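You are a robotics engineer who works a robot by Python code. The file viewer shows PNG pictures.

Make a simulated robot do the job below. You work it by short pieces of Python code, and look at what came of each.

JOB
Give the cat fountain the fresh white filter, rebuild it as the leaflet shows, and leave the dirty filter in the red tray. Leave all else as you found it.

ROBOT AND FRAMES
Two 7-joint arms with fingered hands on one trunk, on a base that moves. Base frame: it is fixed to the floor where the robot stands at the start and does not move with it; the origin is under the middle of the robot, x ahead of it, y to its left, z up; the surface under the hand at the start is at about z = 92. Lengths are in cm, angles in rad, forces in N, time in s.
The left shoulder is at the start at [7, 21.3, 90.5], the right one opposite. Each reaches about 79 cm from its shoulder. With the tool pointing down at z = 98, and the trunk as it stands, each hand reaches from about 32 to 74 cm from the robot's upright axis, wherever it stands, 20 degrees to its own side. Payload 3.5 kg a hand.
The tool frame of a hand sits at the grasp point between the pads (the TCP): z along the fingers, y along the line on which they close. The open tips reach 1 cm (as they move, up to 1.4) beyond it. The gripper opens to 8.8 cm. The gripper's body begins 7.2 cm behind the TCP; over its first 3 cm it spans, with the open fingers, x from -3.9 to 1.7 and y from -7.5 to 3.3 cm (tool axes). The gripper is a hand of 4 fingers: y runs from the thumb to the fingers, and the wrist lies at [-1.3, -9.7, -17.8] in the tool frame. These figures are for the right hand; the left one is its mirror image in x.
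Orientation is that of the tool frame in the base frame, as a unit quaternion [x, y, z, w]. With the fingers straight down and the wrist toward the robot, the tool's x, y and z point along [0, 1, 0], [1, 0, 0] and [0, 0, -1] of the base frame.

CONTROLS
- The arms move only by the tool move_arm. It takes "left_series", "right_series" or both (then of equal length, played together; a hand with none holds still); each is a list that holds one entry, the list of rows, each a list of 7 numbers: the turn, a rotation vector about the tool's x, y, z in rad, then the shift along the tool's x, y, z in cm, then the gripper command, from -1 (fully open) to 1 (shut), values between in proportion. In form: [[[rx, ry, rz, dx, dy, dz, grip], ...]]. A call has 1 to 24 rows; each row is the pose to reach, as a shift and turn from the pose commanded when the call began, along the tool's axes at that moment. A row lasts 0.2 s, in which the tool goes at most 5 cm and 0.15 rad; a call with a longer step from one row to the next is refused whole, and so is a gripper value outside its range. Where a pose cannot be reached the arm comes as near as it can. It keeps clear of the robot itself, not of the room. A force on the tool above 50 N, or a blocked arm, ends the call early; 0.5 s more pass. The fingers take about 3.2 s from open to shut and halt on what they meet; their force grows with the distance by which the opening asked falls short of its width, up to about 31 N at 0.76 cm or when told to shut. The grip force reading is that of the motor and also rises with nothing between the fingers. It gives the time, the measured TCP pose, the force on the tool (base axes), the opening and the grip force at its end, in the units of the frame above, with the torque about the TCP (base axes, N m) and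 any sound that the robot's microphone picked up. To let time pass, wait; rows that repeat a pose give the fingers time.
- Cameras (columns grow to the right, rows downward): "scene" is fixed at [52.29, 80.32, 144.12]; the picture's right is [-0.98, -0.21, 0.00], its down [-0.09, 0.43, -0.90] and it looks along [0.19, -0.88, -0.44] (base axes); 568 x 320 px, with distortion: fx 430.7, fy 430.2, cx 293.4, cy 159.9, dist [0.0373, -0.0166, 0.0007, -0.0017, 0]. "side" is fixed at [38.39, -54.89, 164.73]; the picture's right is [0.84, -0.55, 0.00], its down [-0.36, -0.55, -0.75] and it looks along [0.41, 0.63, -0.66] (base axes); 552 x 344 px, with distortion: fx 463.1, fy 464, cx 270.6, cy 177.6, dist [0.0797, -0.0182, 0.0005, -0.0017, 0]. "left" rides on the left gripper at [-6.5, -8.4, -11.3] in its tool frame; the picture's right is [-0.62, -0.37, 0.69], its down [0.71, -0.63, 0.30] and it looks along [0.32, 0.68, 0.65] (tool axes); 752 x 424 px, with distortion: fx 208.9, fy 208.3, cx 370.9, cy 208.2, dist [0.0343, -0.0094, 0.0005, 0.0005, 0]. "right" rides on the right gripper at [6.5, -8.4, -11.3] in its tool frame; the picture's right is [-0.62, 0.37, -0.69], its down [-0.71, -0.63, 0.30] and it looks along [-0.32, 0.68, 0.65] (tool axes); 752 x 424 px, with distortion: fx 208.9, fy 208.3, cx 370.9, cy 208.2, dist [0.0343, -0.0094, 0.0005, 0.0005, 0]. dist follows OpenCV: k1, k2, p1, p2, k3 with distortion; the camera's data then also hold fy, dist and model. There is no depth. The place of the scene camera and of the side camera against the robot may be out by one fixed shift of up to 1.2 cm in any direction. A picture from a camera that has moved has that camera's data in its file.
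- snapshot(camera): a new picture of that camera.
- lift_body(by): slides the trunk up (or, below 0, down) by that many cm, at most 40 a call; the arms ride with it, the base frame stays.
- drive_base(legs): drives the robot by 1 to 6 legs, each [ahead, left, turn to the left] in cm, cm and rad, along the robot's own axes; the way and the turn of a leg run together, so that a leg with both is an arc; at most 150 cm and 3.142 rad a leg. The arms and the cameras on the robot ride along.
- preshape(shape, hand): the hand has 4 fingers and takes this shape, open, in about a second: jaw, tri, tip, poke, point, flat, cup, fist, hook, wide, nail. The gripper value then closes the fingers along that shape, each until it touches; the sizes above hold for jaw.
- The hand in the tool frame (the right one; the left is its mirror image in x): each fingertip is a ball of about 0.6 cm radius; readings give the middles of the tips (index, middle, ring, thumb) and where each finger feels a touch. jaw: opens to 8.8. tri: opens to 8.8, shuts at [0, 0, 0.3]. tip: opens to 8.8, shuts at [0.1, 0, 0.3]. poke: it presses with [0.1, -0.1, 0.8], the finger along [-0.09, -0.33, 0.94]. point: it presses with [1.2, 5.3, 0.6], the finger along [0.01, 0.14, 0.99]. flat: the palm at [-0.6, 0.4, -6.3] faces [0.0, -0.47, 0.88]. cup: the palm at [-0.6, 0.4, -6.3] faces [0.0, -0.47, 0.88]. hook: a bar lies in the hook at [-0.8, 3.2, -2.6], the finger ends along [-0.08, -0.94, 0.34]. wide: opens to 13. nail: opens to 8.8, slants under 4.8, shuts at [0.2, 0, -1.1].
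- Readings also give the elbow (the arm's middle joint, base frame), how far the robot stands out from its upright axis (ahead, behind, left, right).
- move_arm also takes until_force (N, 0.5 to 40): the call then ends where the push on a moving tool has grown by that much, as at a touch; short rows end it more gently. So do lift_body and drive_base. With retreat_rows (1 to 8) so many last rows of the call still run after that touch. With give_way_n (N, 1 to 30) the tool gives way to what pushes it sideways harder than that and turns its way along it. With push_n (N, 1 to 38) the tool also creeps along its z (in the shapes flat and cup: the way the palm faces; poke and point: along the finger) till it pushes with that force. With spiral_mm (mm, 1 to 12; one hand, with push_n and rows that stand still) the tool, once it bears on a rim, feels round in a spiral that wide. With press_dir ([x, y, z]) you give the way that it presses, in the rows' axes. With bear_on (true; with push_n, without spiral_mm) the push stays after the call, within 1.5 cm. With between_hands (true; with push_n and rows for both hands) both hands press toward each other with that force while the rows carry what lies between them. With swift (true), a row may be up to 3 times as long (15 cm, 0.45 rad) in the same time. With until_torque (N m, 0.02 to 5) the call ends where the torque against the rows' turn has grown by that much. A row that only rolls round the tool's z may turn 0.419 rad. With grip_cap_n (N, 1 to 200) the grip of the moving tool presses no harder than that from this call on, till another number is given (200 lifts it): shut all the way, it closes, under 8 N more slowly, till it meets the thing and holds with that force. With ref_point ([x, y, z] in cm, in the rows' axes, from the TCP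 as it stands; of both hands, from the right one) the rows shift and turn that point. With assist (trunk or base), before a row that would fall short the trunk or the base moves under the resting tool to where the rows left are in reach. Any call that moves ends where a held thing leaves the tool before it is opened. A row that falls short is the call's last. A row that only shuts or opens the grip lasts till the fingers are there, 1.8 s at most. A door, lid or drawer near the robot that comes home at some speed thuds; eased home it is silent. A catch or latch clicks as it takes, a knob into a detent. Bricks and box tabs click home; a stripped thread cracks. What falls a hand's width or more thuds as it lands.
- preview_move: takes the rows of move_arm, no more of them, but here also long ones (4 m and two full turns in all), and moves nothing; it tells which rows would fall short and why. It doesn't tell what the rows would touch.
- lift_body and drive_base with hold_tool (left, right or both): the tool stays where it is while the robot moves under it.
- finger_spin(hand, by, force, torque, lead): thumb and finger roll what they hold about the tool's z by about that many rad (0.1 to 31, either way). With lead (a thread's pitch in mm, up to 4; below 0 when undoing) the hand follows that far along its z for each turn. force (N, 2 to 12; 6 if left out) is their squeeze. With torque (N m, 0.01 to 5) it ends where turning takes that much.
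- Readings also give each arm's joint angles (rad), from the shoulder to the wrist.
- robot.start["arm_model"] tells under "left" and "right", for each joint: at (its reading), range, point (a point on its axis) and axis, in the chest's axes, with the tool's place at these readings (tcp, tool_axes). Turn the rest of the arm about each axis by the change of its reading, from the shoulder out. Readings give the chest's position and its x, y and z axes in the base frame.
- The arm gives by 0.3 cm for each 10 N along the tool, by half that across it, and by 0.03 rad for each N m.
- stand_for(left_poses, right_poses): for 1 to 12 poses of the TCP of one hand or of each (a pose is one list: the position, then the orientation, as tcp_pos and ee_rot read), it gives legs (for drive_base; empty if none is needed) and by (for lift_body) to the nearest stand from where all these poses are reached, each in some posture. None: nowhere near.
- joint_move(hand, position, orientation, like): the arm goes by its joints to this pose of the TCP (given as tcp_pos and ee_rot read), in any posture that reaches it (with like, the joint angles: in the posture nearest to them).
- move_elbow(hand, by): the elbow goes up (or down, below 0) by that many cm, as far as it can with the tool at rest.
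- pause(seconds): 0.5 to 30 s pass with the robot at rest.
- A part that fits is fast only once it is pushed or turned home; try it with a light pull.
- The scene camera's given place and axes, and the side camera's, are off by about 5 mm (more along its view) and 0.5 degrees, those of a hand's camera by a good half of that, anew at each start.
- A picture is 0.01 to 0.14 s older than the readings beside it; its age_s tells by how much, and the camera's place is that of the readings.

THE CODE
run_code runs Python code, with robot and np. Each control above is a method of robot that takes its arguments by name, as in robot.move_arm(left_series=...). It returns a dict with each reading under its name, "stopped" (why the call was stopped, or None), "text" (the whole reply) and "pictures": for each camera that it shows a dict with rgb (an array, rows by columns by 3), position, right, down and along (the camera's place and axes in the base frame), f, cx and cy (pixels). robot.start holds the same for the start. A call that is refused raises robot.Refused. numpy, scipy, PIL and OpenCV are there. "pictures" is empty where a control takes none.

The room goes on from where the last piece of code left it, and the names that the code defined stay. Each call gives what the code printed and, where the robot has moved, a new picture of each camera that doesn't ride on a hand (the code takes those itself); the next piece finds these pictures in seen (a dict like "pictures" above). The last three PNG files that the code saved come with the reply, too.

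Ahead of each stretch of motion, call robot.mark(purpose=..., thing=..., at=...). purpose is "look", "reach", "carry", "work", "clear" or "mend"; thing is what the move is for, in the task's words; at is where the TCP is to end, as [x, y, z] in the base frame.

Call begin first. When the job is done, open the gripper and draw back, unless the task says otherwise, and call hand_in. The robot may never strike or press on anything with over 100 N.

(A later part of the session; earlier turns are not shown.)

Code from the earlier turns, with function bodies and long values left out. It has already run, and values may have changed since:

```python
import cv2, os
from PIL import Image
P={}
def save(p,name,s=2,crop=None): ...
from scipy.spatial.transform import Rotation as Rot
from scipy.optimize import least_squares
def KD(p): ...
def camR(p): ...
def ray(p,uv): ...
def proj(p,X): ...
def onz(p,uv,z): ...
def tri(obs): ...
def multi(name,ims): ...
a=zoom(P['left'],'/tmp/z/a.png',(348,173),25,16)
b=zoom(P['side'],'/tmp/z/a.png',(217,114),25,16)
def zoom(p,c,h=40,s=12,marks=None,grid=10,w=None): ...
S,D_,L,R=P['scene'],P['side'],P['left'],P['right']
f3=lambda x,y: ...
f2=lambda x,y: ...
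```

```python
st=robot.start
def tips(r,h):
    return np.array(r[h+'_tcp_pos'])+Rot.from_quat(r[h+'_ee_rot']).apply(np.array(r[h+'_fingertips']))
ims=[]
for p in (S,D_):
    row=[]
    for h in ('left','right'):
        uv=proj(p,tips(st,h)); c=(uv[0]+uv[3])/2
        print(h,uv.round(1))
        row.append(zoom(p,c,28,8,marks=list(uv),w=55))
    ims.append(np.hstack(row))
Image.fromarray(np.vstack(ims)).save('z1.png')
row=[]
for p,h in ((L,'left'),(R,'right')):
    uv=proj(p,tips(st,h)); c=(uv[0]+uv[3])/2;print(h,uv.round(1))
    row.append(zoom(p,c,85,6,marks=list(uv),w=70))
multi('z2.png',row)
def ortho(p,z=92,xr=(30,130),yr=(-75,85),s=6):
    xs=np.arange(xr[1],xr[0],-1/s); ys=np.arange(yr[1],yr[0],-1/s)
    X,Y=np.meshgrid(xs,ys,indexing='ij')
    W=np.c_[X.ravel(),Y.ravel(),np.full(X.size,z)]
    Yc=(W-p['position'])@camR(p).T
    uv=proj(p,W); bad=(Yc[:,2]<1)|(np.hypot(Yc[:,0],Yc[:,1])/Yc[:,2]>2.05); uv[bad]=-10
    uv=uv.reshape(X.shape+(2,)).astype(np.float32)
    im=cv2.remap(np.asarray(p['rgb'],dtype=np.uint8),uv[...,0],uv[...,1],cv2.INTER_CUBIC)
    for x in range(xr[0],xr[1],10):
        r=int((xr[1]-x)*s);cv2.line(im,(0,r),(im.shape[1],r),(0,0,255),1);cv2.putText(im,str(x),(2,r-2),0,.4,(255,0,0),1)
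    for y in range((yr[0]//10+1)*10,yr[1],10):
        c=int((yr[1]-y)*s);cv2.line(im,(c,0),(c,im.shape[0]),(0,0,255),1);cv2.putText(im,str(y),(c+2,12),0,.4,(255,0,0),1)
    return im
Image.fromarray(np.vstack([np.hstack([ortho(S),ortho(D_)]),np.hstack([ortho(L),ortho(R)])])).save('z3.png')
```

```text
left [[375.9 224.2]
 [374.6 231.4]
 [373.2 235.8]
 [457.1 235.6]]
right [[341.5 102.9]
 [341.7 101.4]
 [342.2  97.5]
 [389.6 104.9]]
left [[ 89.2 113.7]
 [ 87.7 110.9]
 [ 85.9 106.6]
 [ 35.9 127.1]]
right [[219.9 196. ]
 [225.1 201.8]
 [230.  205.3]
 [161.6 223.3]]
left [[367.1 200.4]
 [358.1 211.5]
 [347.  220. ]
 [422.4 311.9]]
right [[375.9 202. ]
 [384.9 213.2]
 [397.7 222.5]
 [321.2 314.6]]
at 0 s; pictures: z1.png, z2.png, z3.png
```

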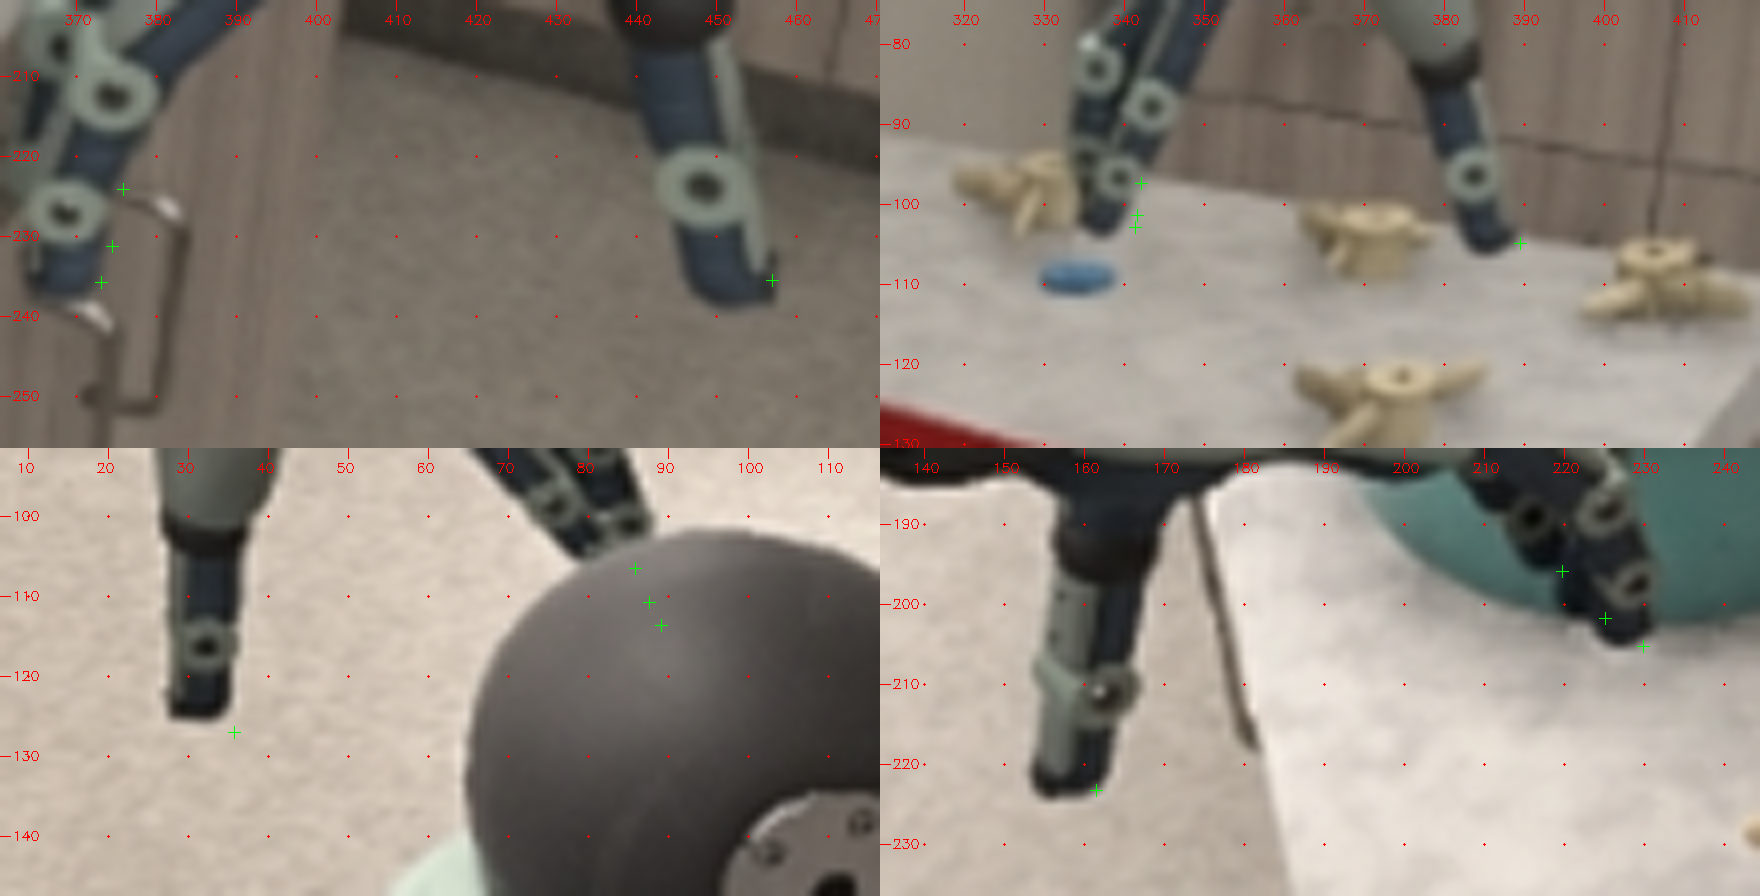

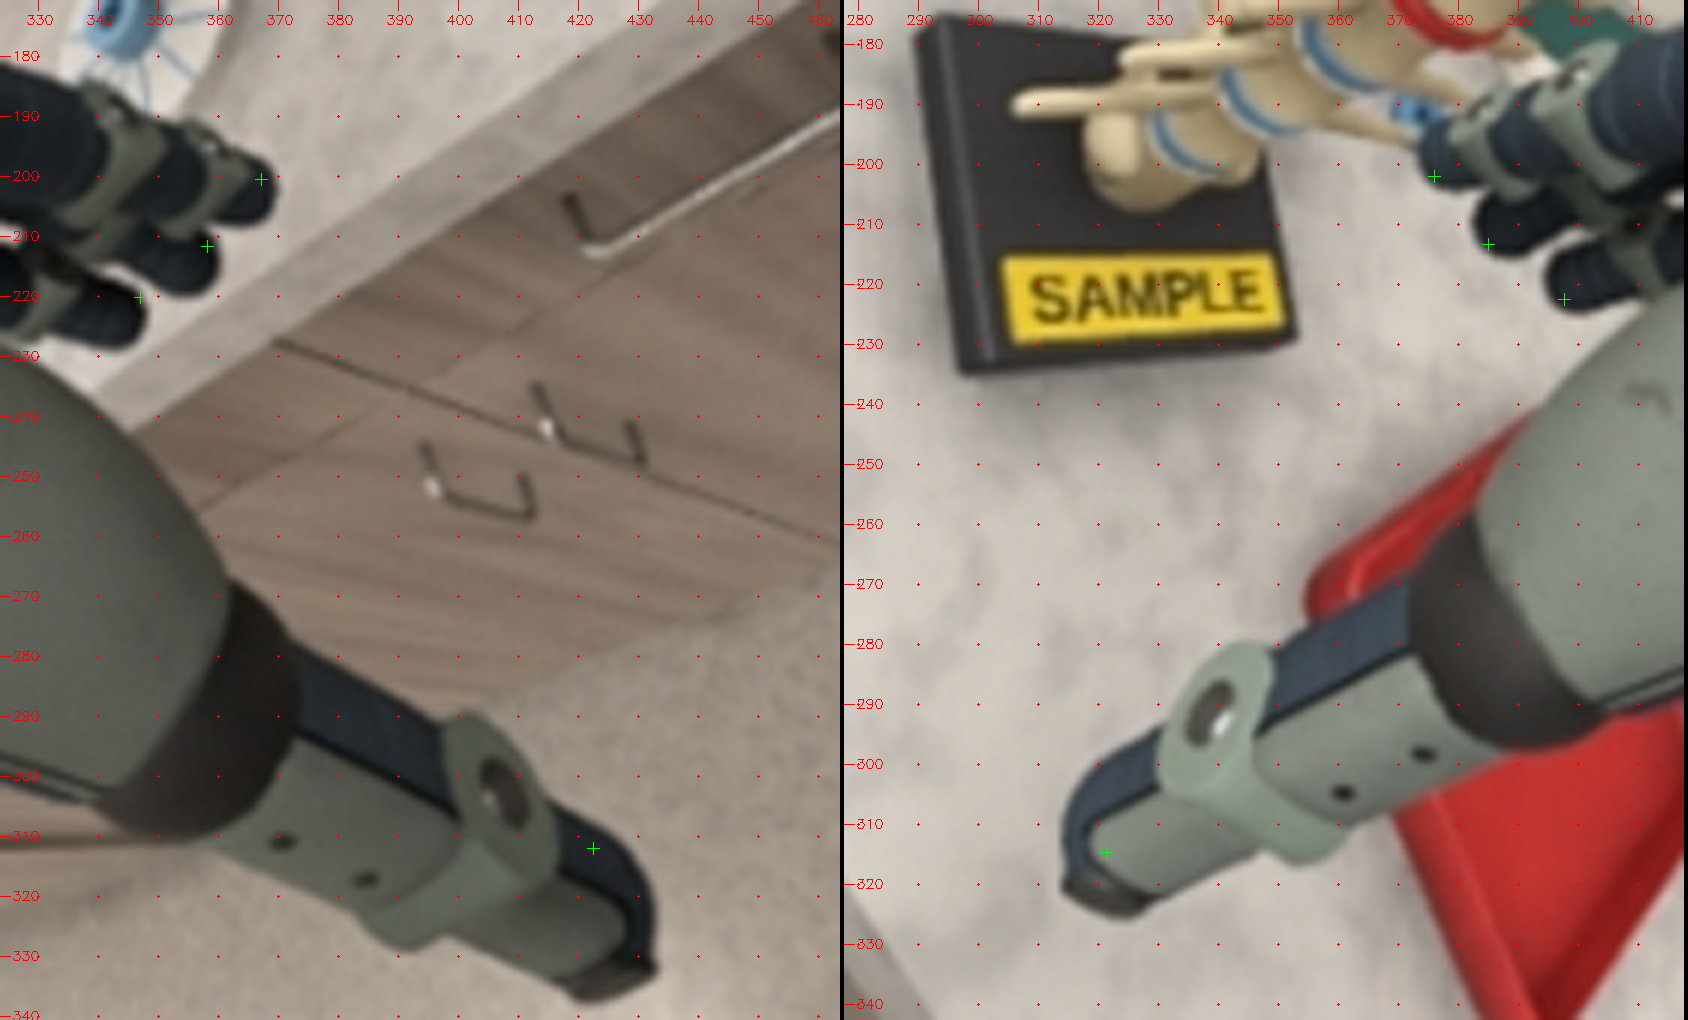

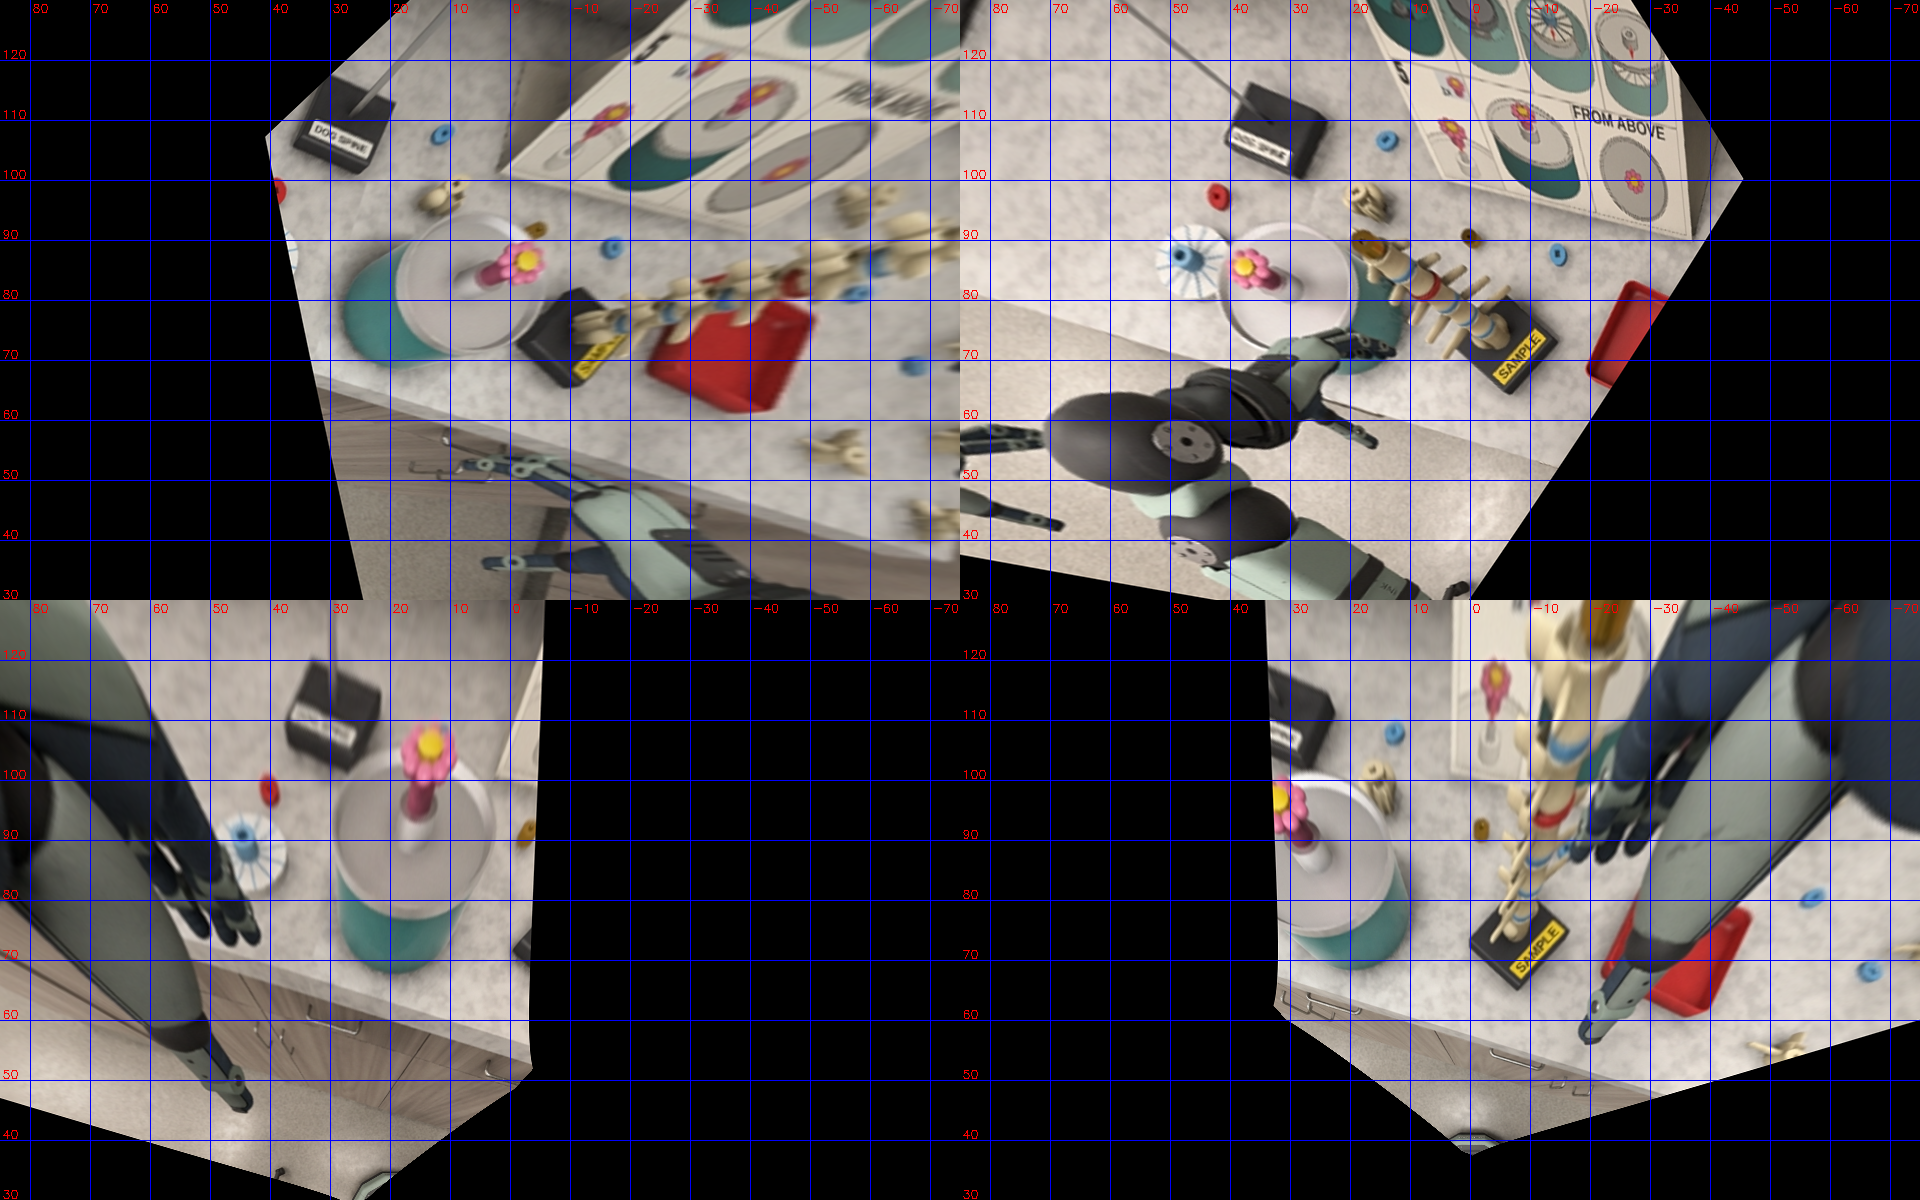

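```python
AM=st['arm_model']
def fk(h,q):
    m=AM[h];T=np.eye(4);pts=[]
    for i in range(7):
        a=np.array(m['axis'][i]);a=a/np.linalg.norm(a);p=np.array(m['point'][i])
        pts.append((T@np.r_[p,1])[:3])
        Rm=Rot.from_rotvec(a*(q[i]-m['at'][i])).as_matrix()
        Ti=np.eye(4);Ti[:3,:3]=Rm;Ti[:3,3]=p-Rm@p;T=T@Ti
    return (T@np.r_[m['tcp'],1])[:3],T[:3,:3]@np.array(m['tool_axes']).T,np.array(pts)
R0=np.array([[0,1,0],[1,0,0],[0,0,-1.]]).T
def down(yaw): return Rot.from_euler('z',yaw)*Rot.from_matrix(R0)
def ik(h,pos,rot,base,zc,q0=None):
    Rb=Rot.from_euler('z',base[2]).as_matrix()
    p=Rb.T@(np.array(pos)-[base[0],base[1],zc])-[0.3,0,0];Rt=Rb.T@rot.as_matrix()
    rg=np.array(AM[h]['range']);mid=rg.mean(1);hw=(rg[:,1]-rg[:,0])/2
    def f(q):
        a,b,_=fk(h,q);return np.r_[(a-p),20*Rot.from_matrix(Rt.T@b).as_rotvec(),0.3*((q-mid)/hw)**3]
    if q0 is None:q0=[1.2,0.3,0,1.2,0,-1.2,0]
    s=least_squares(f,q0,bounds=(rg[:,0],rg[:,1]))
    q=s.x;pts=fk(h,q)[2]@Rb.T+[base[0],base[1],zc]
    return q.round(2),round(np.linalg.norm(s.fun[:6]),2),round(np.minimum(q-rg[:,0],rg[:,1]-q).min(),2),pts[3].round(0),pts[5].round(0)
# counter edge
for p,uv in ((S,f3(790,950)),(S,f3(1275,335)),(D_,f3(405,5)),(D_,f3(620,1020))): print(onz(p,uv,92.5).round(1))
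print('tray',[onz(S,f3(*q),95).round(1) for q in ((912,372),(1048,408),(955,468))],[onz(D_,f3(*q),95).round(1) for q in ((895,945),(1180,912))])
print('wall',onz(D_,f3(1215,315),92.5),onz(D_,f3(960,40),92.5))
print('cab',ray(L,f2(123,158)),ray(L,f2(125,0)),ray(L,f2(125,450)),ray(L,f2(300,10)),ray(R,f2(1248,78)))
U=np.array([0.961,-0.276]);V=np.array([0.276,0.961])
for ub,vb,hd in ((19,44,-0.28),(21,44,-0.28),(19,44,-0.1)):
  b=np.r_[ub*U+vb*V,hd]
  for zc in (105,115,122):
    print('base',b.round(2),zc)
    for nm,h,pos,yaw in (('flower','right',(77,19.5,105),0),('dirty','right',(77,19.5,99),0),('fresh','right',(85,42.7,95),0.35),('tray','right',(70,-31,96),-0.6),('over','right',(59,-3,120),-0.4),('flset','right',(66,4,96),-0.2),('lid','left',(77,19.5,102),-0.8),('wait','left',(82,68,108),-0.1)):
        print('  ',nm,*ik(h,pos,down(yaw),b,zc))
```

```text
[67.4 32.6 92.5]
[ 37.4 -70.4  92.5]
[ 97.4 136.6  92.5]
[ 52.1 -14.2  92.5]
tray [array([ 75.7, -43.4,  95. ]), array([ 60.9, -36.7,  95. ]), array([ 67.6, -21.4,  95. ])] [array([ 66.7, -20.1,  95. ]), array([ 81.8, -27.3,  95. ])]
wall [133.54194481  20.08102007  92.5       ] [154.13033693  86.50618139  92.5       ]
cab (array([ 38.35,  26.75, 123.69]), array([0.86001081, 0.4234067 , 0.28479496])) (array([ 38.35,  26.75, 123.69]), array([0.9104747 , 0.25805746, 0.32317512])) (array([ 38.35,  26.75, 123.69]), array([0.66534529, 0.72462437, 0.17954153])) (array([ 38.35,  26.75, 123.69]), array([0.96559938, 0.16499424, 0.2009844 ])) (array([ 47.46,  -0.51, 126.68]), array([ 0.93150616, -0.28189316,  0.22985324]))
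base [30.4  37.04 -0.28] 105
   flower [ 2.55  0.32  1.12  1.76  1.01 -0.29 -0.33] 0.0 0.42 [ 45.   3. 128.] [ 67.  18. 123.]
   dirty [ 2.45  0.34  1.1   1.88  0.97 -0.12 -0.27] 0.0 0.5 [ 47.   2. 126.] [ 67.  18. 117.]
   fresh [ 2.13 -0.33  1.25  1.07  0.93 -0.21 -0.6 ] 0.01 0.07 [ 57.  20. 119.] [ 76.  38. 113.]
   tray [ 2.41  0.93  0.55  1.07  0.89 -0.31 -1.08] 0.0 0.56 [ 38. -11. 117.] [ 61. -26. 114.]
   over [ 2.97  0.7   0.89  1.53  1.47 -0.58 -0.83] 6.07 0.0 [ 32.  -4. 128.] [ 55.  -2. 136.]
   flset [ 2.97 -0.29 -0.39  2.34 -0.53 -0.06 -0.11] 0.02 0.0 [ 40.  20. 133.] [ 56.   5. 114.]
   lid [ 2.41  0.2   1.2   1.67  0.92 -0.24 -0.46] 0.0 0.54 [ 63.  53. 126.] [ 71.  27. 120.]
   wait [ 2.97  1.05  0.68  1.58  1.47 -0.29 -1.06] 3.5 0.0 [ 54.  78. 121.] [ 76.  69. 126.]
base [30.4  37.04 -0.28] 115
   flower [ 2.37  0.34  1.07  1.94  0.93 -0.01 -0.24] 0.0 0.53 [ 49.   2. 135.] [ 67.  18. 123.]
   dirty [ 2.25  0.32  1.02  1.98  0.88  0.16 -0.22] 0.0 0.54 [ 51.   2. 132.] [ 67.  18. 117.]
   fresh [ 1.83 -0.3   1.34  1.11  0.96  0.12 -0.73] 0.01 0.1 [ 60.  18. 121.] [ 76.  38. 113.]
   tray [ 2.14  0.38 -0.79  1.2  -0.64 -0.18  0.12] 0.0 0.78 [ 50.  -4. 128.] [ 61. -26. 114.]
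   over [ 2.97 -0.4  -1.08  2.06 -1.07 -0.55  0.05] 1.48 0.0 [ 39.  22. 143.] [ 50.  -2. 138.]
   flset [ 2.37  0.93  0.82  2.38  1.    0.35 -0.34] 0.01 0.13 [ 39. -11. 128.] [ 56.   5. 114.]
   lid [ 2.21  0.2   1.15  1.8   0.86  0.03 -0.43] 0.0 0.6 [ 67.  52. 132.] [ 71.  27. 120.]
   wait [ 2.97  1.37  0.68  1.91  1.47 -0.01 -0.95] 1.96 0.0 [ 54.  82. 122.] [ 74.  69. 126.]
base [30.4  37.04 -0.28] 122
   flower [ 2.23  0.32  1.01  1.98  0.87  0.18 -0.22] 0.0 0.53 [ 52.   1. 138.] [ 67.  18. 123.]
   dirty [ 2.08  0.29  0.96  1.97  0.83  0.34 -0.25] 0.0 0.55 [ 54.   1. 135.] [ 67.  18. 117.]
   fresh [ 1.56 -0.29  1.45  1.04  0.95  0.35 -0.95] 0.01 0.11 [ 60.  18. 121.] [ 76.  38. 113.]
   tray [ 2.    0.45 -0.65  1.17 -0.54 -0.1   0.05] 0.0 0.85 [ 50.  -6. 131.] [ 61. -26. 114.]
   over [ 2.97 -0.4  -0.94  2.3  -0.86 -0.33 -0.14] 0.69 0.0 [ 40.  22. 149.] [ 49.  -1. 138.]
   flset [ 2.12  0.94  0.78  2.34  0.85  0.58 -0.46] 0.01 0.18 [ 41. -12. 130.] [ 56.   5. 114.]
   lid [ 2.04  0.19  1.11  1.81  0.82  0.21 -0.46] 0.0 0.59 [ 69.  51. 134.] [ 71.  27. 120.]
   wait [ 2.51  0.04 -1.1   2.12 -0.91  0.03 -0.38] 0.0 0.4 [ 61.  54. 145.] [ 72.  70. 126.]
base [32.33 36.49 -0.28] 105
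   flower [ 2.97 -0.4  -0.05  1.77 -0.6  -0.49  0.33] 2.38 0.0 [ 43.  23. 131.] [ 70.  17. 123.]
   dirty [ 2.47  0.36  1.12  1.96  0.99 -0.11 -0.21] 0.0 0.48 [ 49.   1. 127.] [ 67.  18. 117.]
   fresh [ 2.16 -0.31  1.28  1.18  0.94 -0.17 -0.54] 0.01 0.09 [ 58.  19. 120.] [ 76.  38. 113.]
   tray [ 2.33  0.31 -0.96  1.22 -0.78 -0.33  0.17] 0.0 0.64 [ 50.  -2. 123.] [ 61. -26. 114.]
   over [ 2.97  0.11  0.05  1.06  1.47 -1.41 -1.38] 7.52 0.0 [ 40.   9. 133.] [ 57.  -5. 143.]
   flset [ 2.97 -0.4  -0.5   2.41 -0.68 -0.05 -0.13] 0.06 0.0 [ 43.  22. 132.] [ 56.   5. 114.]
   lid [ 2.43  0.22  1.23  1.75  0.94 -0.23 -0.41] 0.0 0.53 [ 65.  53. 127.] [ 71.  27. 120.]
   wait [ 2.97  1.    0.64  1.54  1.47 -0.36 -1.09] 5.3 0.0 [ 56.  77. 122.] [ 79.  69. 126.]
base [32.33 36.49 -0.28] 115
   flower [ 2.4   0.35  1.09  2.02  0.95  0.   -0.18] 0.0 0.5 [ 50.   1. 135.] [ 67.  18. 123.]
   dirty [ 2.28  0.32  1.03  2.06  0.9   0.18 -0.15] 0.0 0.45 [ 53.   1. 133.] [ 67.  18. 117.]
   fresh [ 1.85 -0.29  1.34  1.21  0.97  0.15 -0.65] 0.01 0.11 [ 61.  17. 122.] [ 76.  38. 113.]
   tray [ 2.17  0.35 -0.84  1.3  -0.67 -0.13  0.08] 0.0 0.76 [ 52.  -4. 129.] [ 61. -26. 114.]
   over [ 2.97 -0.4  -1.16  2.09 -1.14 -0.58  0.01] 2.08 0.0 [ 41.  21. 143.] [ 50.  -3. 138.]
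   flset [ 2.42  0.94  0.79  2.46  1.01  0.37 -0.28] 0.01 0.05 [ 40. -12. 128.] [ 56.   5. 114.]
   lid [ 2.24  0.21  1.17  1.88  0.87  0.05 -0.36] 0.0 0.59 [ 68.  52. 132.] [ 71.  27. 120.]
   wait [ 2.97  1.34  0.65  1.91  1.47 -0.04 -0.94] 3.76 0.0 [ 56.  81. 123.] [ 76.  68. 126.]
base [32.33 36.49 -0.28] 122
   flower [ 2.25  0.32  1.02  2.06  0.89  0.21 -0.15] 0.0 0.45 [ 53.   1. 139.] [ 67.  18. 123.]
   dirty [ 2.1   0.29  0.96  2.05  0.85  0.37 -0.17] 0.0 0.46 [ 56.   1. 135.] [ 67.  18. 117.]
   fresh [ 1.58 -0.27  1.42  1.15  0.97  0.38 -0.85] 0.01 0.13 [ 62.  17. 122.] [ 76.  38. 113.]
   tray [ 2.04  0.43 -0.71  1.27 -0.58 -0.03  0.02] 0.0 0.83 [ 52.  -6. 132.] [ 61. -26. 114.]
   over [ 2.97 -0.4  -1.03  2.35 -0.92 -0.35 -0.2 ] 1.3 0.0 [ 41.  21. 149.] [ 49.  -2. 138.]
   flset [ 2.17  0.94  0.73  2.41  0.86  0.62 -0.41] 0.01 0.1 [ 43. -12. 131.] [ 56.   5. 114.]
   lid [ 2.07  0.19  1.12  1.9   0.83  0.24 -0.39] 0.0 0.59 [ 71.  50. 135.] [ 71.  27. 120.]
   wait [ 2.53  0.05 -1.15  2.18 -0.95  0.03 -0.45] 0.0 0.34 [ 63.  54. 145.] [ 72.  70. 126.]
base [30.4  37.04 -0.1 ] 105
   flower [ 2.97 -0.4  -0.29  1.89 -0.66 -0.44  0.29] 1.92 0.0 [ 43.  25. 132.] [ 69.  17. 123.]
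   dirty [ 2.97 -0.4  -0.14  2.08 -0.45 -0.21  0.22] 0.35 0.0 [ 44.  25. 131.] [ 67.  18. 117.]
   fresh [ 2.19 -0.09  1.18  1.35  0.92 -0.14 -0.45] 0.0 0.31 [ 60.  18. 121.] [ 76.  38. 113.]
   tray [ 2.38  0.46 -1.17  1.22 -0.86 -0.3   0.17] 0.0 0.59 [ 52.  -2. 123.] [ 61. -27. 114.]
   over [ 2.97  0.04 -0.46  1.06  1.47 -1.7  -1.62] 7.97 0.0 [ 42.  12. 134.] [ 56.  -5. 144.]
   flset [ 2.97 -0.29 -0.7   2.46 -0.61 -0.06 -0.23] 0.02 0.0 [ 43.  21. 133.] [ 56.   5. 114.]
   lid [ 2.35 -0.01  1.28  1.46  0.89 -0.3  -0.56] 0.0 0.39 [ 60.  52. 125.] [ 71.  27. 120.]
   wait [ 2.87  0.94  0.74  1.68  1.26 -0.34 -0.93] 0.01 0.1 [ 49.  79. 123.] [ 72.  70. 126.]
base [30.4  37.04 -0.1 ] 115
   flower [ 2.48  0.54  0.97  2.11  1.    0.03 -0.16] 0.0 0.4 [ 51.   0. 135.] [ 67.  18. 123.]
   dirty [ 2.35  0.52  0.9   2.15  0.93  0.21 -0.13] 0.0 0.36 [ 54.   0. 133.] [ 67.  18. 117.]
   fresh [ 1.93 -0.07  1.19  1.39  0.91  0.14 -0.5 ] 0.0 0.33 [ 63.  17. 124.] [ 76.  38. 113.]
   tray [ 2.19  0.51 -1.05  1.3  -0.77 -0.09  0.1 ] 0.0 0.69 [ 54.  -4. 128.] [ 61. -27. 114.]
   over [ 2.97  0.82  0.7   1.85  1.47 -0.44 -0.6 ] 10.63 0.0 [ 39.  -6. 136.] [ 62.   1. 136.]
   flset [ 2.72 -0.01 -0.52  2.51 -0.42  0.35 -0.33] 0.2 0.0 [ 49.  12. 141.] [ 56.   5. 114.]
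   lid [ 2.13 -0.    1.26  1.6   0.86 -0.02 -0.55] 0.0 0.4 [ 64.  52. 130.] [ 71.  27. 120.]
   wait [ 2.68 -0.09 -0.83  1.96 -0.78 -0.2  -0.19] 0.0 0.29 [ 54.  55. 141.] [ 72.  70. 126.]
base [30.4  37.04 -0.1 ] 122
   flower [ 2.33  0.52  0.89  2.16  0.92  0.24 -0.13] 0.0 0.36 [ 54.   0. 139.] [ 67.  18. 123.]
   dirty [ 2.18  0.48  0.83  2.14  0.85  0.41 -0.15] 0.0 0.37 [ 57.   1. 136.] [ 67.  18. 117.]
   fresh [ 1.7  -0.06  1.25  1.34  0.9   0.32 -0.64] 0.0 0.34 [ 64.  17. 125.] [ 76.  38. 113.]
   tray [ 2.05  0.59 -0.91  1.27 -0.69  0.01  0.06] 0.0 0.78 [ 55.  -5. 131.] [ 61. -27. 114.]
   over [ 2.97  0.97  0.71  2.22  1.47 -0.24 -0.32] 8.29 0.0 [ 38.  -9. 140.] [ 59.   3. 136.]
   flset [ 2.47  0.19 -0.4   2.47 -0.35  0.62 -0.41] 0.01 0.04 [ 54.   7. 143.] [ 56.   5. 114.]
   lid [ 1.95 -0.01  1.24  1.61  0.84  0.16 -0.61] 0.0 0.4 [ 67.  52. 132.] [ 71.  27. 120.]
   wait [ 2.58  0.   -0.73  2.03 -0.67 -0.01 -0.3 ] 0.0 0.39 [ 57.  58. 146.] [ 72.  70. 126.]
at 0 s; pictures: none, as the robot has not moved
```

```python
import time
def rodr(a,t):
    K=np.array([[0,-a[2],a[1]],[a[2],0,-a[0]],[-a[1],a[0],0]]);return np.eye(3)+np.sin(t)*K+(1-np.cos(t))*K@K
MD={h:dict(ax=np.array(AM[h]['axis'])/np.linalg.norm(AM[h]['axis'],axis=1)[:,None],pt=np.array(AM[h]['point']),at=np.array(AM[h]['at']),tcp=np.array(AM[h]['tcp']),ta=np.array(AM[h]['tool_axes']).T,rg=np.array(AM[h]['range'])) for h in AM}
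def fk2(h,q):
    m=MD[h];Rr=np.eye(3);t=np.zeros(3);pts=[];axs=[]
    for i in range(7):
        a=m['ax'][i];p=m['pt'][i];pts.append(Rr@p+t);axs.append(Rr@a)
        Rm=rodr(a,q[i]-m['at'][i]);t=Rr@(p-Rm@p)+t;Rr=Rr@Rm
    return Rr@m['tcp']+t,Rr@m['ta'],np.array(pts),np.array(axs)
def ik(h,pos,rot,base,zc,starts=None):
    Rb=Rot.from_euler('z',base[2]).as_matrix()
    p=Rb.T@(np.array(pos)-[base[0],base[1],zc])-[0.3,0,0];Rt=Rb.T@rot.as_matrix()
    rg=MD[h]['rg'];best=None
    for q in (starts or ([2.4,0.2,0.9,1.4,0.8,-0.5,-0.3],[2.4,0.2,-0.8,1.3,-0.7,-0.5,0.1])):
        q=np.array(q,float)
        for it in range(40):
            a,b,pts,axs=fk2(h,q);E=Rt@b.T
            e=np.r_[p-a,10*np.array([E[2,1]-E[1,2],E[0,2]-E[2,0],E[1,0]-E[0,1]])]
            J=np.vstack([np.cross(axs,a-pts).T,20*axs.T]);Ji=J.T@np.linalg.inv(J@J.T+1*np.eye(6))
            g=np.exp(-(q-rg[:,0])/.2)-np.exp(-(rg[:,1]-q)/.2)
            dq=Ji@e+(np.eye(7)-np.linalg.pinv(J)@J)@g*(0.5 if it<34 else 0)
            dq*=min(1,0.3/(abs(dq).max()+1e-9));q=np.clip(q+dq,rg[:,0],rg[:,1])
        mg=np.minimum(q-rg[:,0],rg[:,1]-q).min()-0.1*np.linalg.norm(e)
        if best is None or mg>best[0]: best=(round(mg,2),q.round(2),(pts@Rb.T+[base[0],base[1],zc])[[3,5]].round(0).tolist())
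    return best
keys=(('flower','right',(77,19.5,112),0),('fresh','right',(85,42.7,95),0.4),('freshup','right',(83,38,112),0.3),('tray','right',(70,-31,96),-0.6),('over','right',(60,-3,116),-0.4),('flset','right',(70,5,96),-0.1),('lid','left',(77,19.5,102),-0.7),('lidup','left',(77,19.5,112),-0.7),('wait','left',(84,68,108),0.1))
t0=time.time()
for ub in (14,19):
 for vb in (38,46):
  for hd in (-0.28,-0.05):
   b=np.r_[ub*U+vb*V,hd]
   for zc in (100,112):
    print(ub,vb,hd,zc,[ik(h,pos,down(yaw),b,zc)[0] for nm,h,pos,yaw in keys])
print(time.time()-t0)
print(robot.stand_for(left_poses=[list(map(float,np.r_[pos,down(y).as_quat()])) for n,h,pos,y in keys if h=='left'],right_poses=[list(map(float,np.r_[pos,down(y).as_quat()])) for n,h,pos,y in keys if h=='right'])['text'])
```

```text
14 38 -0.28 100 [np.float64(0.27), np.float64(-1.61), np.float64(-1.06), np.float64(0.62), np.float64(-0.08), np.float64(0.43), np.float64(0.47), np.float64(0.33), np.float64(0.3)]
14 38 -0.28 112 [np.float64(0.46), np.float64(-1.53), np.float64(-0.85), np.float64(0.74), np.float64(0.1), np.float64(0.51), np.float64(0.65), np.float64(0.5), np.float64(0.43)]
14 38 -0.05 100 [np.float64(0.23), np.float64(0.04), np.float64(0.02), np.float64(0.5), np.float64(-0.01), np.float64(0.27), np.float64(0.32), np.float64(0.16), np.float64(0.35)]
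14 38 -0.05 112 [np.float64(0.38), np.float64(0.14), np.float64(0.19), np.float64(0.67), np.float64(-0.37), np.float64(0.31), np.float64(0.39), np.float64(0.34), np.float64(0.42)]
14 46 -0.28 100 [np.float64(0.3), np.float64(0.02), np.float64(0.0), np.float64(0.55), np.float64(0.05), np.float64(0.41), np.float64(0.38), np.float64(0.21), np.float64(0.27)]
14 46 -0.28 112 [np.float64(0.46), np.float64(0.1), np.float64(0.17), np.float64(0.73), np.float64(0.05), np.float64(0.51), np.float64(0.44), np.float64(0.4), np.float64(0.27)]
14 46 -0.05 100 [np.float64(0.17), np.float64(0.38), np.float64(0.29), np.float64(0.51), np.float64(0.04), np.float64(0.15), np.float64(0.06), np.float64(-0.35), np.float64(0.24)]
14 46 -0.05 112 [np.float64(0.33), np.float64(0.43), np.float64(0.49), np.float64(0.7), np.float64(0.09), np.float64(0.33), np.float64(0.16), np.float64(0.09), np.float64(0.38)]
19 38 -0.28 100 [np.float64(0.25), np.float64(-1.1), np.float64(-0.91), np.float64(0.5), np.float64(-0.47), np.float64(0.38), np.float64(0.42), np.float64(0.27), np.float64(0.25)]
19 38 -0.28 112 [np.float64(0.42), np.float64(-0.92), np.float64(-0.3), np.float64(0.64), np.float64(0.02), np.float64(0.3), np.float64(0.6), np.float64(0.45), np.float64(0.4)]
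19 38 -0.05 100 [np.float64(0.16), np.float64(0.14), np.float64(0.08), np.float64(0.46), np.float64(-0.3), np.float64(0.18), np.float64(0.45), np.float64(0.31), np.float64(0.28)]
19 38 -0.05 112 [np.float64(0.32), np.float64(0.2), np.float64(0.27), np.float64(0.61), np.float64(-0.65), np.float64(0.1), np.float64(0.48), np.float64(0.46), np.float64(0.35)]
19 46 -0.28 100 [np.float64(0.23), np.float64(0.14), np.float64(0.1), np.float64(0.57), np.float64(-0.04), np.float64(0.33), np.float64(0.44), np.float64(0.29), np.float64(0.19)]
19 46 -0.28 112 [np.float64(0.4), np.float64(0.18), np.float64(0.27), np.float64(0.75), np.float64(-0.13), np.float64(0.29), np.float64(0.49), np.float64(0.47), np.float64(0.21)]
19 46 -0.05 100 [np.float64(0.1), np.float64(0.43), np.float64(0.29), np.float64(0.44), np.float64(-0.01), np.float64(0.05), np.float64(0.2), np.float64(0.07), np.float64(0.17)]
19 46 -0.05 112 [np.float64(0.27), np.float64(0.45), np.float64(0.47), np.float64(0.62), np.float64(0.03), np.float64(0.13), np.float64(0.24), np.float64(0.22), np.float64(0.29)]
2.3238556385040283
legs: None
by: None
at 0 s; pictures: scene, side
```

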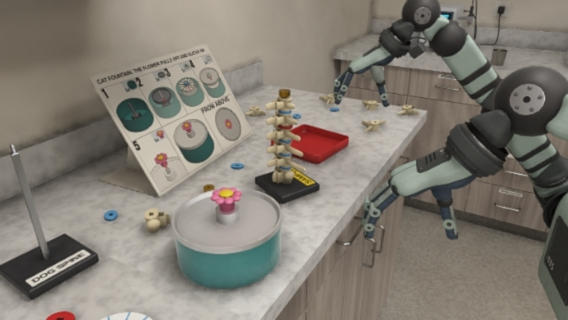

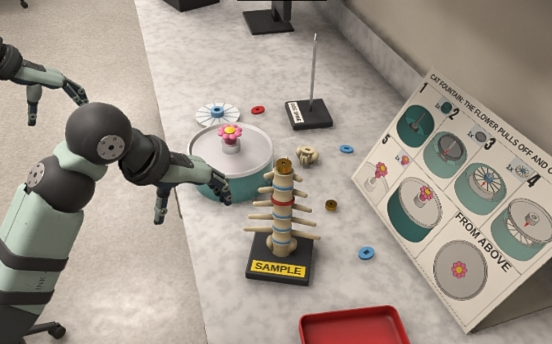

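```python
def pq(pos,rot): return [float(x) for x in np.r_[pos,rot.as_quat()]]
def sf(ks):
    kw={}
    for h in ('left','right'):
        l=[pq(pos,down(y)) for n,hh,pos,y in ks if hh==h]
        if l: kw[h+'_poses']=l
    r=robot.stand_for(**kw);print([k[0] for k in ks],r['legs'],r['by'])
K_={k[0]:k for k in keys}
K_['lfresh']=('lfresh','left',(85,42.7,95),-0.28);K_['lset']=('lset','left',(88,60,94),-0.1)
K_['over2']=('over2','right',(58,-4,108),-0.5)
K_['over3']=('over3','right',(72,-7,124),-0.5)
for names in (['flower','fresh','tray','flset','lid','lidup','wait'],['flower','fresh','tray'],['flower','fresh','lid','lidup','wait'],['flower','tray','flset','lid','lidup','lfresh','lset'],['flower','tray','over','flset','lid','lidup','lfresh','lset'],['flower','tray','over2','flset','lid','lidup','lfresh','lset'],['flower','tray','over3','flset','lid','lidup','lfresh','lset']):
    sf([K_[n] for n in names])
```

```text
['flower', 'fresh', 'tray', 'flset', 'lid', 'lidup', 'wait'] [[30.0, 30.0, 0.0]] 20.0
['flower', 'fresh', 'tray'] [[37.5, 30.0, 0.0]] 10.0
['flower', 'fresh', 'lid', 'lidup', 'wait'] [[37.5, 30.0, 0.0]] 20.0
['flower', 'tray', 'flset', 'lid', 'lidup', 'lfresh', 'lset'] [[30.0, 22.5, 0.0]] 10.0
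['flower', 'tray', 'over', 'flset', 'lid', 'lidup', 'lfresh', 'lset'] [[30.0, 22.5, 0.0], [0.0, 0.0, -0.262]] 20.0
['flower', 'tray', 'over2', 'flset', 'lid', 'lidup', 'lfresh', 'lset'] [[30.0, 30.0, 0.0], [0.0, 0.0, -0.262]] 20.0
['flower', 'tray', 'over3', 'flset', 'lid', 'lidup', 'lfresh', 'lset'] [[30.0, 22.5, 0.0]] 10.0
at 0 s; pictures: scene, side
```

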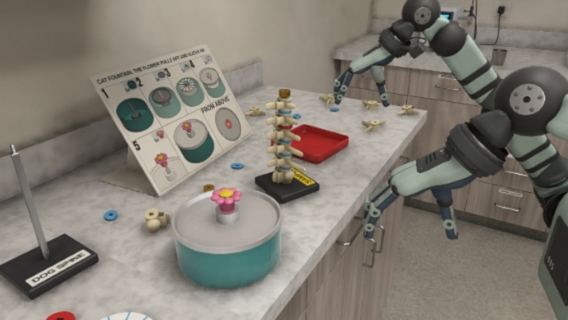

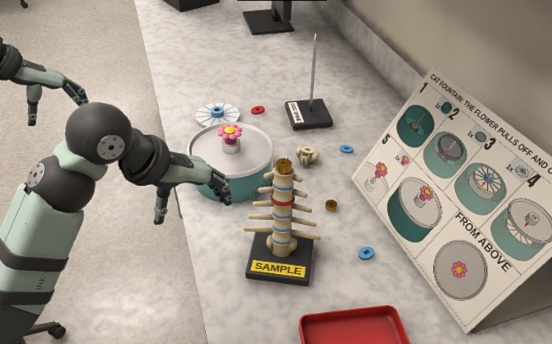

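```python
keys=(('flower','right',(77,19.5,112),0),('fresh','right',(85,42.7,95),0.4),('freshup','right',(83,38,112),0.3),('tray','right',(70,-31,96),-0.7),('over','right',(73,-7,123),-0.5),('over0','right',(75,6,122),-0.3),('over1','right',(71,-21,122),-0.6),('flset','right',(70,5,96),-0.1),('lid','left',(77,19.5,102),-0.7),('lidup','left',(77,19.5,112),-0.7),('wait','left',(86,68,108),0.1))
print([k[0] for k in keys])
for ub in (15,19):
 for vb in (38,42,46):
  for hd in (-0.2,-0.1,0):
   b=np.r_[ub*U+vb*V,hd]
   for zc in (110,116):
    m=[float(ik(h,pos,down(yaw),b,zc)[0]) for nm,h,pos,yaw in keys]
    print(ub,vb,hd,zc,b.round(1)[:2],m,min(m))
print(onz(R,f2(170,770),25),onz(R,f2(80,722),25),onz(L,f2(1420,628),25),onz(L,f2(1400,720),25))
```

```text
['flower', 'fresh', 'freshup', 'tray', 'over', 'over0', 'over1', 'flset', 'lid', 'lidup', 'wait']
15 38 -0.2 110 [24.9 32.4] [0.41, -0.78, -0.27, 0.68, 0.2, 0.2, 0.33, 0.4, 0.59, 0.49, 0.42] -0.78
15 38 -0.2 116 [24.9 32.4] [0.5, -0.76, 0.02, 0.72, 0.2, 0.27, 0.37, 0.39, 0.59, 0.58, 0.48] -0.76
15 38 -0.1 110 [24.9 32.4] [0.37, 0.06, 0.1, 0.65, 0.19, 0.14, 0.3, 0.32, 0.47, 0.42, 0.42] 0.06
15 38 -0.1 116 [24.9 32.4] [0.45, 0.08, 0.18, 0.75, 0.15, 0.2, 0.36, 0.3, 0.47, 0.46, 0.47] 0.08
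15 38 0 110 [24.9 32.4] [0.31, 0.23, 0.26, 0.62, 0.19, 0.07, 0.27, 0.24, 0.35, 0.28, 0.45] 0.07
15 38 0 116 [24.9 32.4] [0.4, 0.25, 0.32, 0.72, 0.13, 0.13, 0.36, 0.22, 0.36, 0.33, 0.53] 0.13
15 42 -0.2 110 [26.  36.2] [0.39, 0.07, 0.12, 0.72, 0.24, 0.19, 0.35, 0.39, 0.48, 0.43, 0.37] 0.07
15 42 -0.2 116 [26.  36.2] [0.48, 0.09, 0.19, 0.82, 0.21, 0.25, 0.39, 0.38, 0.48, 0.46, 0.41] 0.09
15 42 -0.1 110 [26.  36.2] [0.34, 0.24, 0.27, 0.67, 0.23, 0.11, 0.3, 0.31, 0.36, 0.3, 0.35] 0.11
15 42 -0.1 116 [26.  36.2] [0.43, 0.25, 0.33, 0.78, 0.2, 0.18, 0.37, 0.3, 0.37, 0.34, 0.42] 0.18
15 42 0 110 [26.  36.2] [0.29, 0.37, 0.41, 0.63, 0.23, 0.06, 0.26, 0.24, 0.23, 0.16, 0.43] 0.06
15 42 0 116 [26.  36.2] [0.37, 0.38, 0.46, 0.73, 0.21, 0.09, 0.35, 0.23, 0.25, 0.21, 0.51] 0.09
15 46 -0.2 110 [27.1 40.1] [0.38, 0.24, 0.28, 0.76, 0.26, 0.17, 0.38, 0.41, 0.36, 0.3, 0.29] 0.17
15 46 -0.2 116 [27.1 40.1] [0.46, 0.25, 0.34, 0.88, 0.27, 0.23, 0.41, 0.39, 0.37, 0.34, 0.33] 0.23
15 46 -0.1 110 [27.1 40.1] [0.32, 0.37, 0.42, 0.69, 0.24, 0.13, 0.3, 0.34, 0.24, 0.17, 0.33] 0.13
15 46 -0.1 116 [27.1 40.1] [0.41, 0.38, 0.47, 0.81, 0.28, 0.15, 0.37, 0.32, 0.25, 0.22, 0.42] 0.15
15 46 0 110 [27.1 40.1] [0.25, 0.49, 0.46, 0.63, 0.23, 0.12, 0.24, 0.24, 0.1, 0.02, 0.41] 0.02
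15 46 0 116 [27.1 40.1] [0.34, 0.49, 0.55, 0.74, 0.3, 0.08, 0.33, 0.26, 0.12, 0.08, 0.5] 0.08
19 38 -0.2 110 [28.7 31.3] [0.36, -0.24, 0.03, 0.61, 0.1, 0.13, 0.27, 0.24, 0.6, 0.45, 0.39] -0.24
19 38 -0.2 116 [28.7 31.3] [0.45, -0.11, 0.1, 0.68, 0.12, 0.21, 0.31, 0.22, 0.63, 0.54, 0.44] -0.11
19 38 -0.1 110 [28.7 31.3] [0.32, 0.12, 0.18, 0.6, 0.09, 0.07, 0.26, 0.15, 0.53, 0.48, 0.37] 0.07
19 38 -0.1 116 [28.7 31.3] [0.4, 0.14, 0.23, 0.69, 0.05, 0.14, 0.33, 0.14, 0.52, 0.53, 0.42] 0.05
19 38 0 110 [28.7 31.3] [0.27, 0.26, 0.31, 0.59, 0.09, -0.0, 0.24, 0.07, 0.42, 0.39, 0.37] -0.0
19 38 0 116 [28.7 31.3] [0.35, 0.27, 0.35, 0.67, 0.04, 0.07, 0.33, 0.06, 0.42, 0.42, 0.45] 0.04
19 42 -0.2 110 [29.9 35.1] [0.35, 0.14, 0.21, 0.64, 0.16, 0.11, 0.28, 0.23, 0.52, 0.46, 0.31] 0.11
19 42 -0.2 116 [29.9 35.1] [0.43, 0.15, 0.25, 0.75, 0.12, 0.19, 0.34, 0.21, 0.51, 0.53, 0.36] 0.12
19 42 -0.1 110 [29.9 35.1] [0.3, 0.27, 0.33, 0.62, 0.17, 0.04, 0.25, 0.15, 0.42, 0.39, 0.31] 0.04
19 42 -0.1 116 [29.9 35.1] [0.38, 0.28, 0.37, 0.71, 0.1, 0.11, 0.34, 0.13, 0.41, 0.41, 0.36] 0.1
19 42 0 110 [29.9 35.1] [0.24, 0.38, 0.45, 0.59, 0.18, -0.11, 0.22, 0.07, 0.31, 0.27, 0.35] -0.11
19 42 0 116 [29.9 35.1] [0.33, 0.39, 0.49, 0.68, 0.12, 0.03, 0.32, 0.06, 0.31, 0.3, 0.44] 0.03
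19 46 -0.2 110 [31. 39.] [0.33, 0.28, 0.35, 0.67, 0.2, 0.1, 0.29, 0.24, 0.4, 0.38, 0.22] 0.1
19 46 -0.2 116 [31. 39.] [0.42, 0.28, 0.39, 0.78, 0.18, 0.17, 0.36, 0.23, 0.4, 0.4, 0.3] 0.17
19 46 -0.1 110 [31. 39.] [0.27, 0.39, 0.46, 0.62, 0.2, 0.03, 0.24, 0.17, 0.3, 0.26, 0.25] 0.03
19 46 -0.1 116 [31. 39.] [0.36, 0.39, 0.5, 0.73, 0.19, 0.08, 0.33, 0.16, 0.3, 0.29, 0.35] 0.08
19 46 0 110 [31. 39.] [0.21, 0.5, 0.42, 0.59, 0.2, 0.02, 0.2, 0.09, 0.19, 0.14, 0.34] 0.02
19 46 0 116 [31. 39.] [0.29, 0.5, 0.51, 0.68, 0.22, -0.05, 0.31, 0.09, 0.19, 0.18, 0.43] -0.05
[29.19695887 -5.27222994 25.        ] [29.57185107  6.1843498  25.        ] [27.34058787 10.82284671 25.        ] [21.39480505 20.39905234 25.        ]
at 0 s; pictures: none, as the robot has not moved
```

```python
print(ik('left',(46.76,33,112.1),down(0),(0,0,0),115.4),ik('right',(55.8,-7,115.2),down(0),(0,0,0),115.4))
def show(r,hs=('left','right')):
    print('t',r.get('clock'),'stopped',r.get('stopped'),'base',r.get('robot x, y, heading'),'chest',r.get('chest position'))
    for h in hs:
        print(' ',h,{k[len(h)+1:]:v for k,v in r.items() if k.startswith(h+'_')})
    ex={k:v for k,v in r.items() if not k.startswith(('left_','right_')) and k not in ('stopped','text','clock','pictures','robot x, y, heading','chest position','chest axes','stands out','trunk travel left (down, up)')}
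    if ex: print('  extra',ex)
robot.mark(purpose='reach',thing='flower of the cat fountain',at=[77,19.5,105.5])
r=robot.lift_body(by=25,hold_tool='both');print(r['text'])
if not r['stopped']:
    r=robot.drive_base(legs=[[10,22,-0.06],[15,17.5,-0.11]]);print(r['text'])
```

```text
(np.float64(0.19), array([ 2.78, -0.22, -0.85,  2.  , -0.83, -0.28, -0.12]), [[19.0, 17.0, 142.0], [37.0, 34.0, 130.0]]) (np.float64(0.42), array([ 2.55,  0.17,  0.9 ,  1.52,  0.97, -0.36, -0.22]), [[25.0, -24.0, 139.0], [46.0, -8.0, 133.0]])
clock: 4.2
left_tcp_pos: [46.66, 33.04, 112.1]
left_ee_rot: [0.707, 0.707, -0.002, 0.0]
left_force: [0.4, 0.8, 0.2]
left_ft_torque: [-0.01, -0.01, -0.02]
left_gripper_width: 8.76
left_grasp_force: 0.0
left_shape: jaw
left_fingertips: [[-0.52, 4.87, 0.15], [0.92, 4.97, 0.28], [2.27, 5.1, 0.02], [0.0, -5.04, 0.03]]
left_joint angles: [2.697, -0.284, -0.977, 1.997, -0.984, -0.244, -0.075]
left_elbow: [20.9, 15.36, 140.67]
right_tcp_pos: [55.75, -7.08, 115.09]
right_ee_rot: [0.707, 0.707, 0.0, -0.001]
right_force: [0.0, -0.3, -0.5]
right_ft_torque: [-0.02, 0.01, 0.02]
right_gripper_width: 8.77
right_grasp_force: 0.1
right_shape: jaw
right_fingertips: [[0.56, 4.83, 0.22], [-0.9, 4.95, 0.37], [-2.35, 5.01, -0.04], [0.03, -5.05, 0.15]]
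right_joint angles: [2.731, 0.016, 0.562, 1.607, 0.56, -0.483, 0.003]
right_elbow: [20.75, -20.4, 141.3]
trunk travel left (down, up): [-71.8, 12.2]
robot x, y, heading: [-0.03, 0.01, 0.0]
stands out: [62.2, 26.5, 38.2, 27.6]
chest position: [0.32, 0.07, 115.41]
chest axes: [[1.0, 0.0, -0.0028], [0.0, 1.0, -0.0005], [0.0028, 0.0005, 1.0]]
clock: 9.2
left_tcp_pos: [63.14, 54.14, 112.26]
left_ee_rot: [0.736, 0.677, -0.001, 0.0]
left_force: [0.0, 0.6, 0.8]
left_ft_torque: [0.02, 0.02, 0.02]
left_gripper_width: 8.76
left_grasp_force: 0.0
left_shape: jaw
left_fingertips: [[-0.52, 4.87, 0.15], [0.92, 4.97, 0.28], [2.27, 5.1, 0.02], [0.0, -5.04, 0.03]]
left_joint angles: [2.7, -0.284, -0.977, 1.997, -0.986, -0.248, -0.075]
left_elbow: [35.74, 38.49, 140.74]
right_tcp_pos: [68.67, 13.47, 115.18]
right_ee_rot: [0.736, 0.677, -0.001, 0.0]
right_force: [-0.3, 0.6, 0.0]
right_ft_torque: [0.04, 0.0, -0.01]
right_gripper_width: 8.77
right_grasp_force: 0.1
right_shape: jaw
right_fingertips: [[0.56, 4.83, 0.22], [-0.9, 4.95, 0.37], [-2.35, 5.01, -0.04], [0.03, -5.05, 0.15]]
right_joint angles: [2.735, 0.017, 0.562, 1.606, 0.562, -0.487, 0.002]
right_elbow: [33.0, 2.97, 141.68]
trunk travel left (down, up): [-71.7, 12.3]
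robot x, y, heading: [13.82, 25.14, -0.083]
stands out: [62.1, 26.5, 38.2, 27.6]
chest position: [14.05, 25.11, 115.5]
chest axes: [[0.9965, -0.0833, -0.0028], [0.0833, 0.9965, -0.0005], [0.0028, 0.0003, 1.0]]
stops so far: 1
stopped in leg 2: the robot was blocked (the scanner: something stands in the base's way); the commanded pose is now the measured one
at 9 s; pictures: scene, side
```

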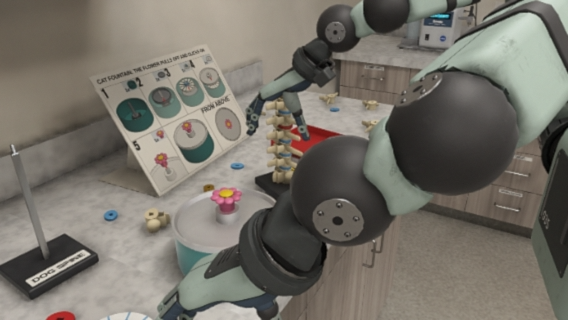

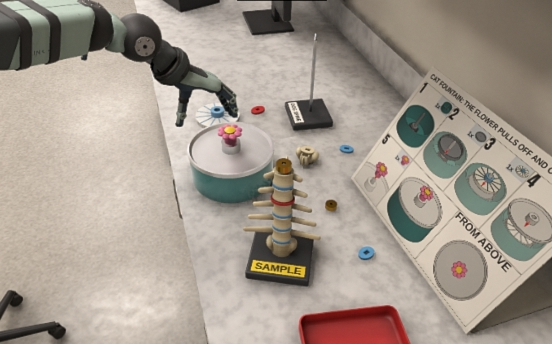

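```python
P0=P
def snap(*cs):
    out={}
    for c in cs:
        r=robot.snapshot(camera=c);out[c]=r['pictures'][c]
    return out
last=r
P1=snap('scene','side','left','right'); r1=last
save(P1['left'],'left.png',2); save(P1['right'],'right.png',2)
multi('z1.png',[zoom(P0['side'],(40,305),40,8,w=60),zoom(P1['side'],(40,305),40,8,w=60)])
print(onz(P1['side'],(57,332),3),onz(P1['side'],(14,298),3),onz(L,f2(1055,805),3),onz(P1['side'],(23,4),3))
```

```text
[24.06284872 70.51673375  3.        ] [13.92173244 95.47657801  3.        ] [25.33309804 70.38246957  3.        ] [ 84.94333632 416.206247     3.        ]
at 9 s; pictures: left.png, right.png, z1.png
```

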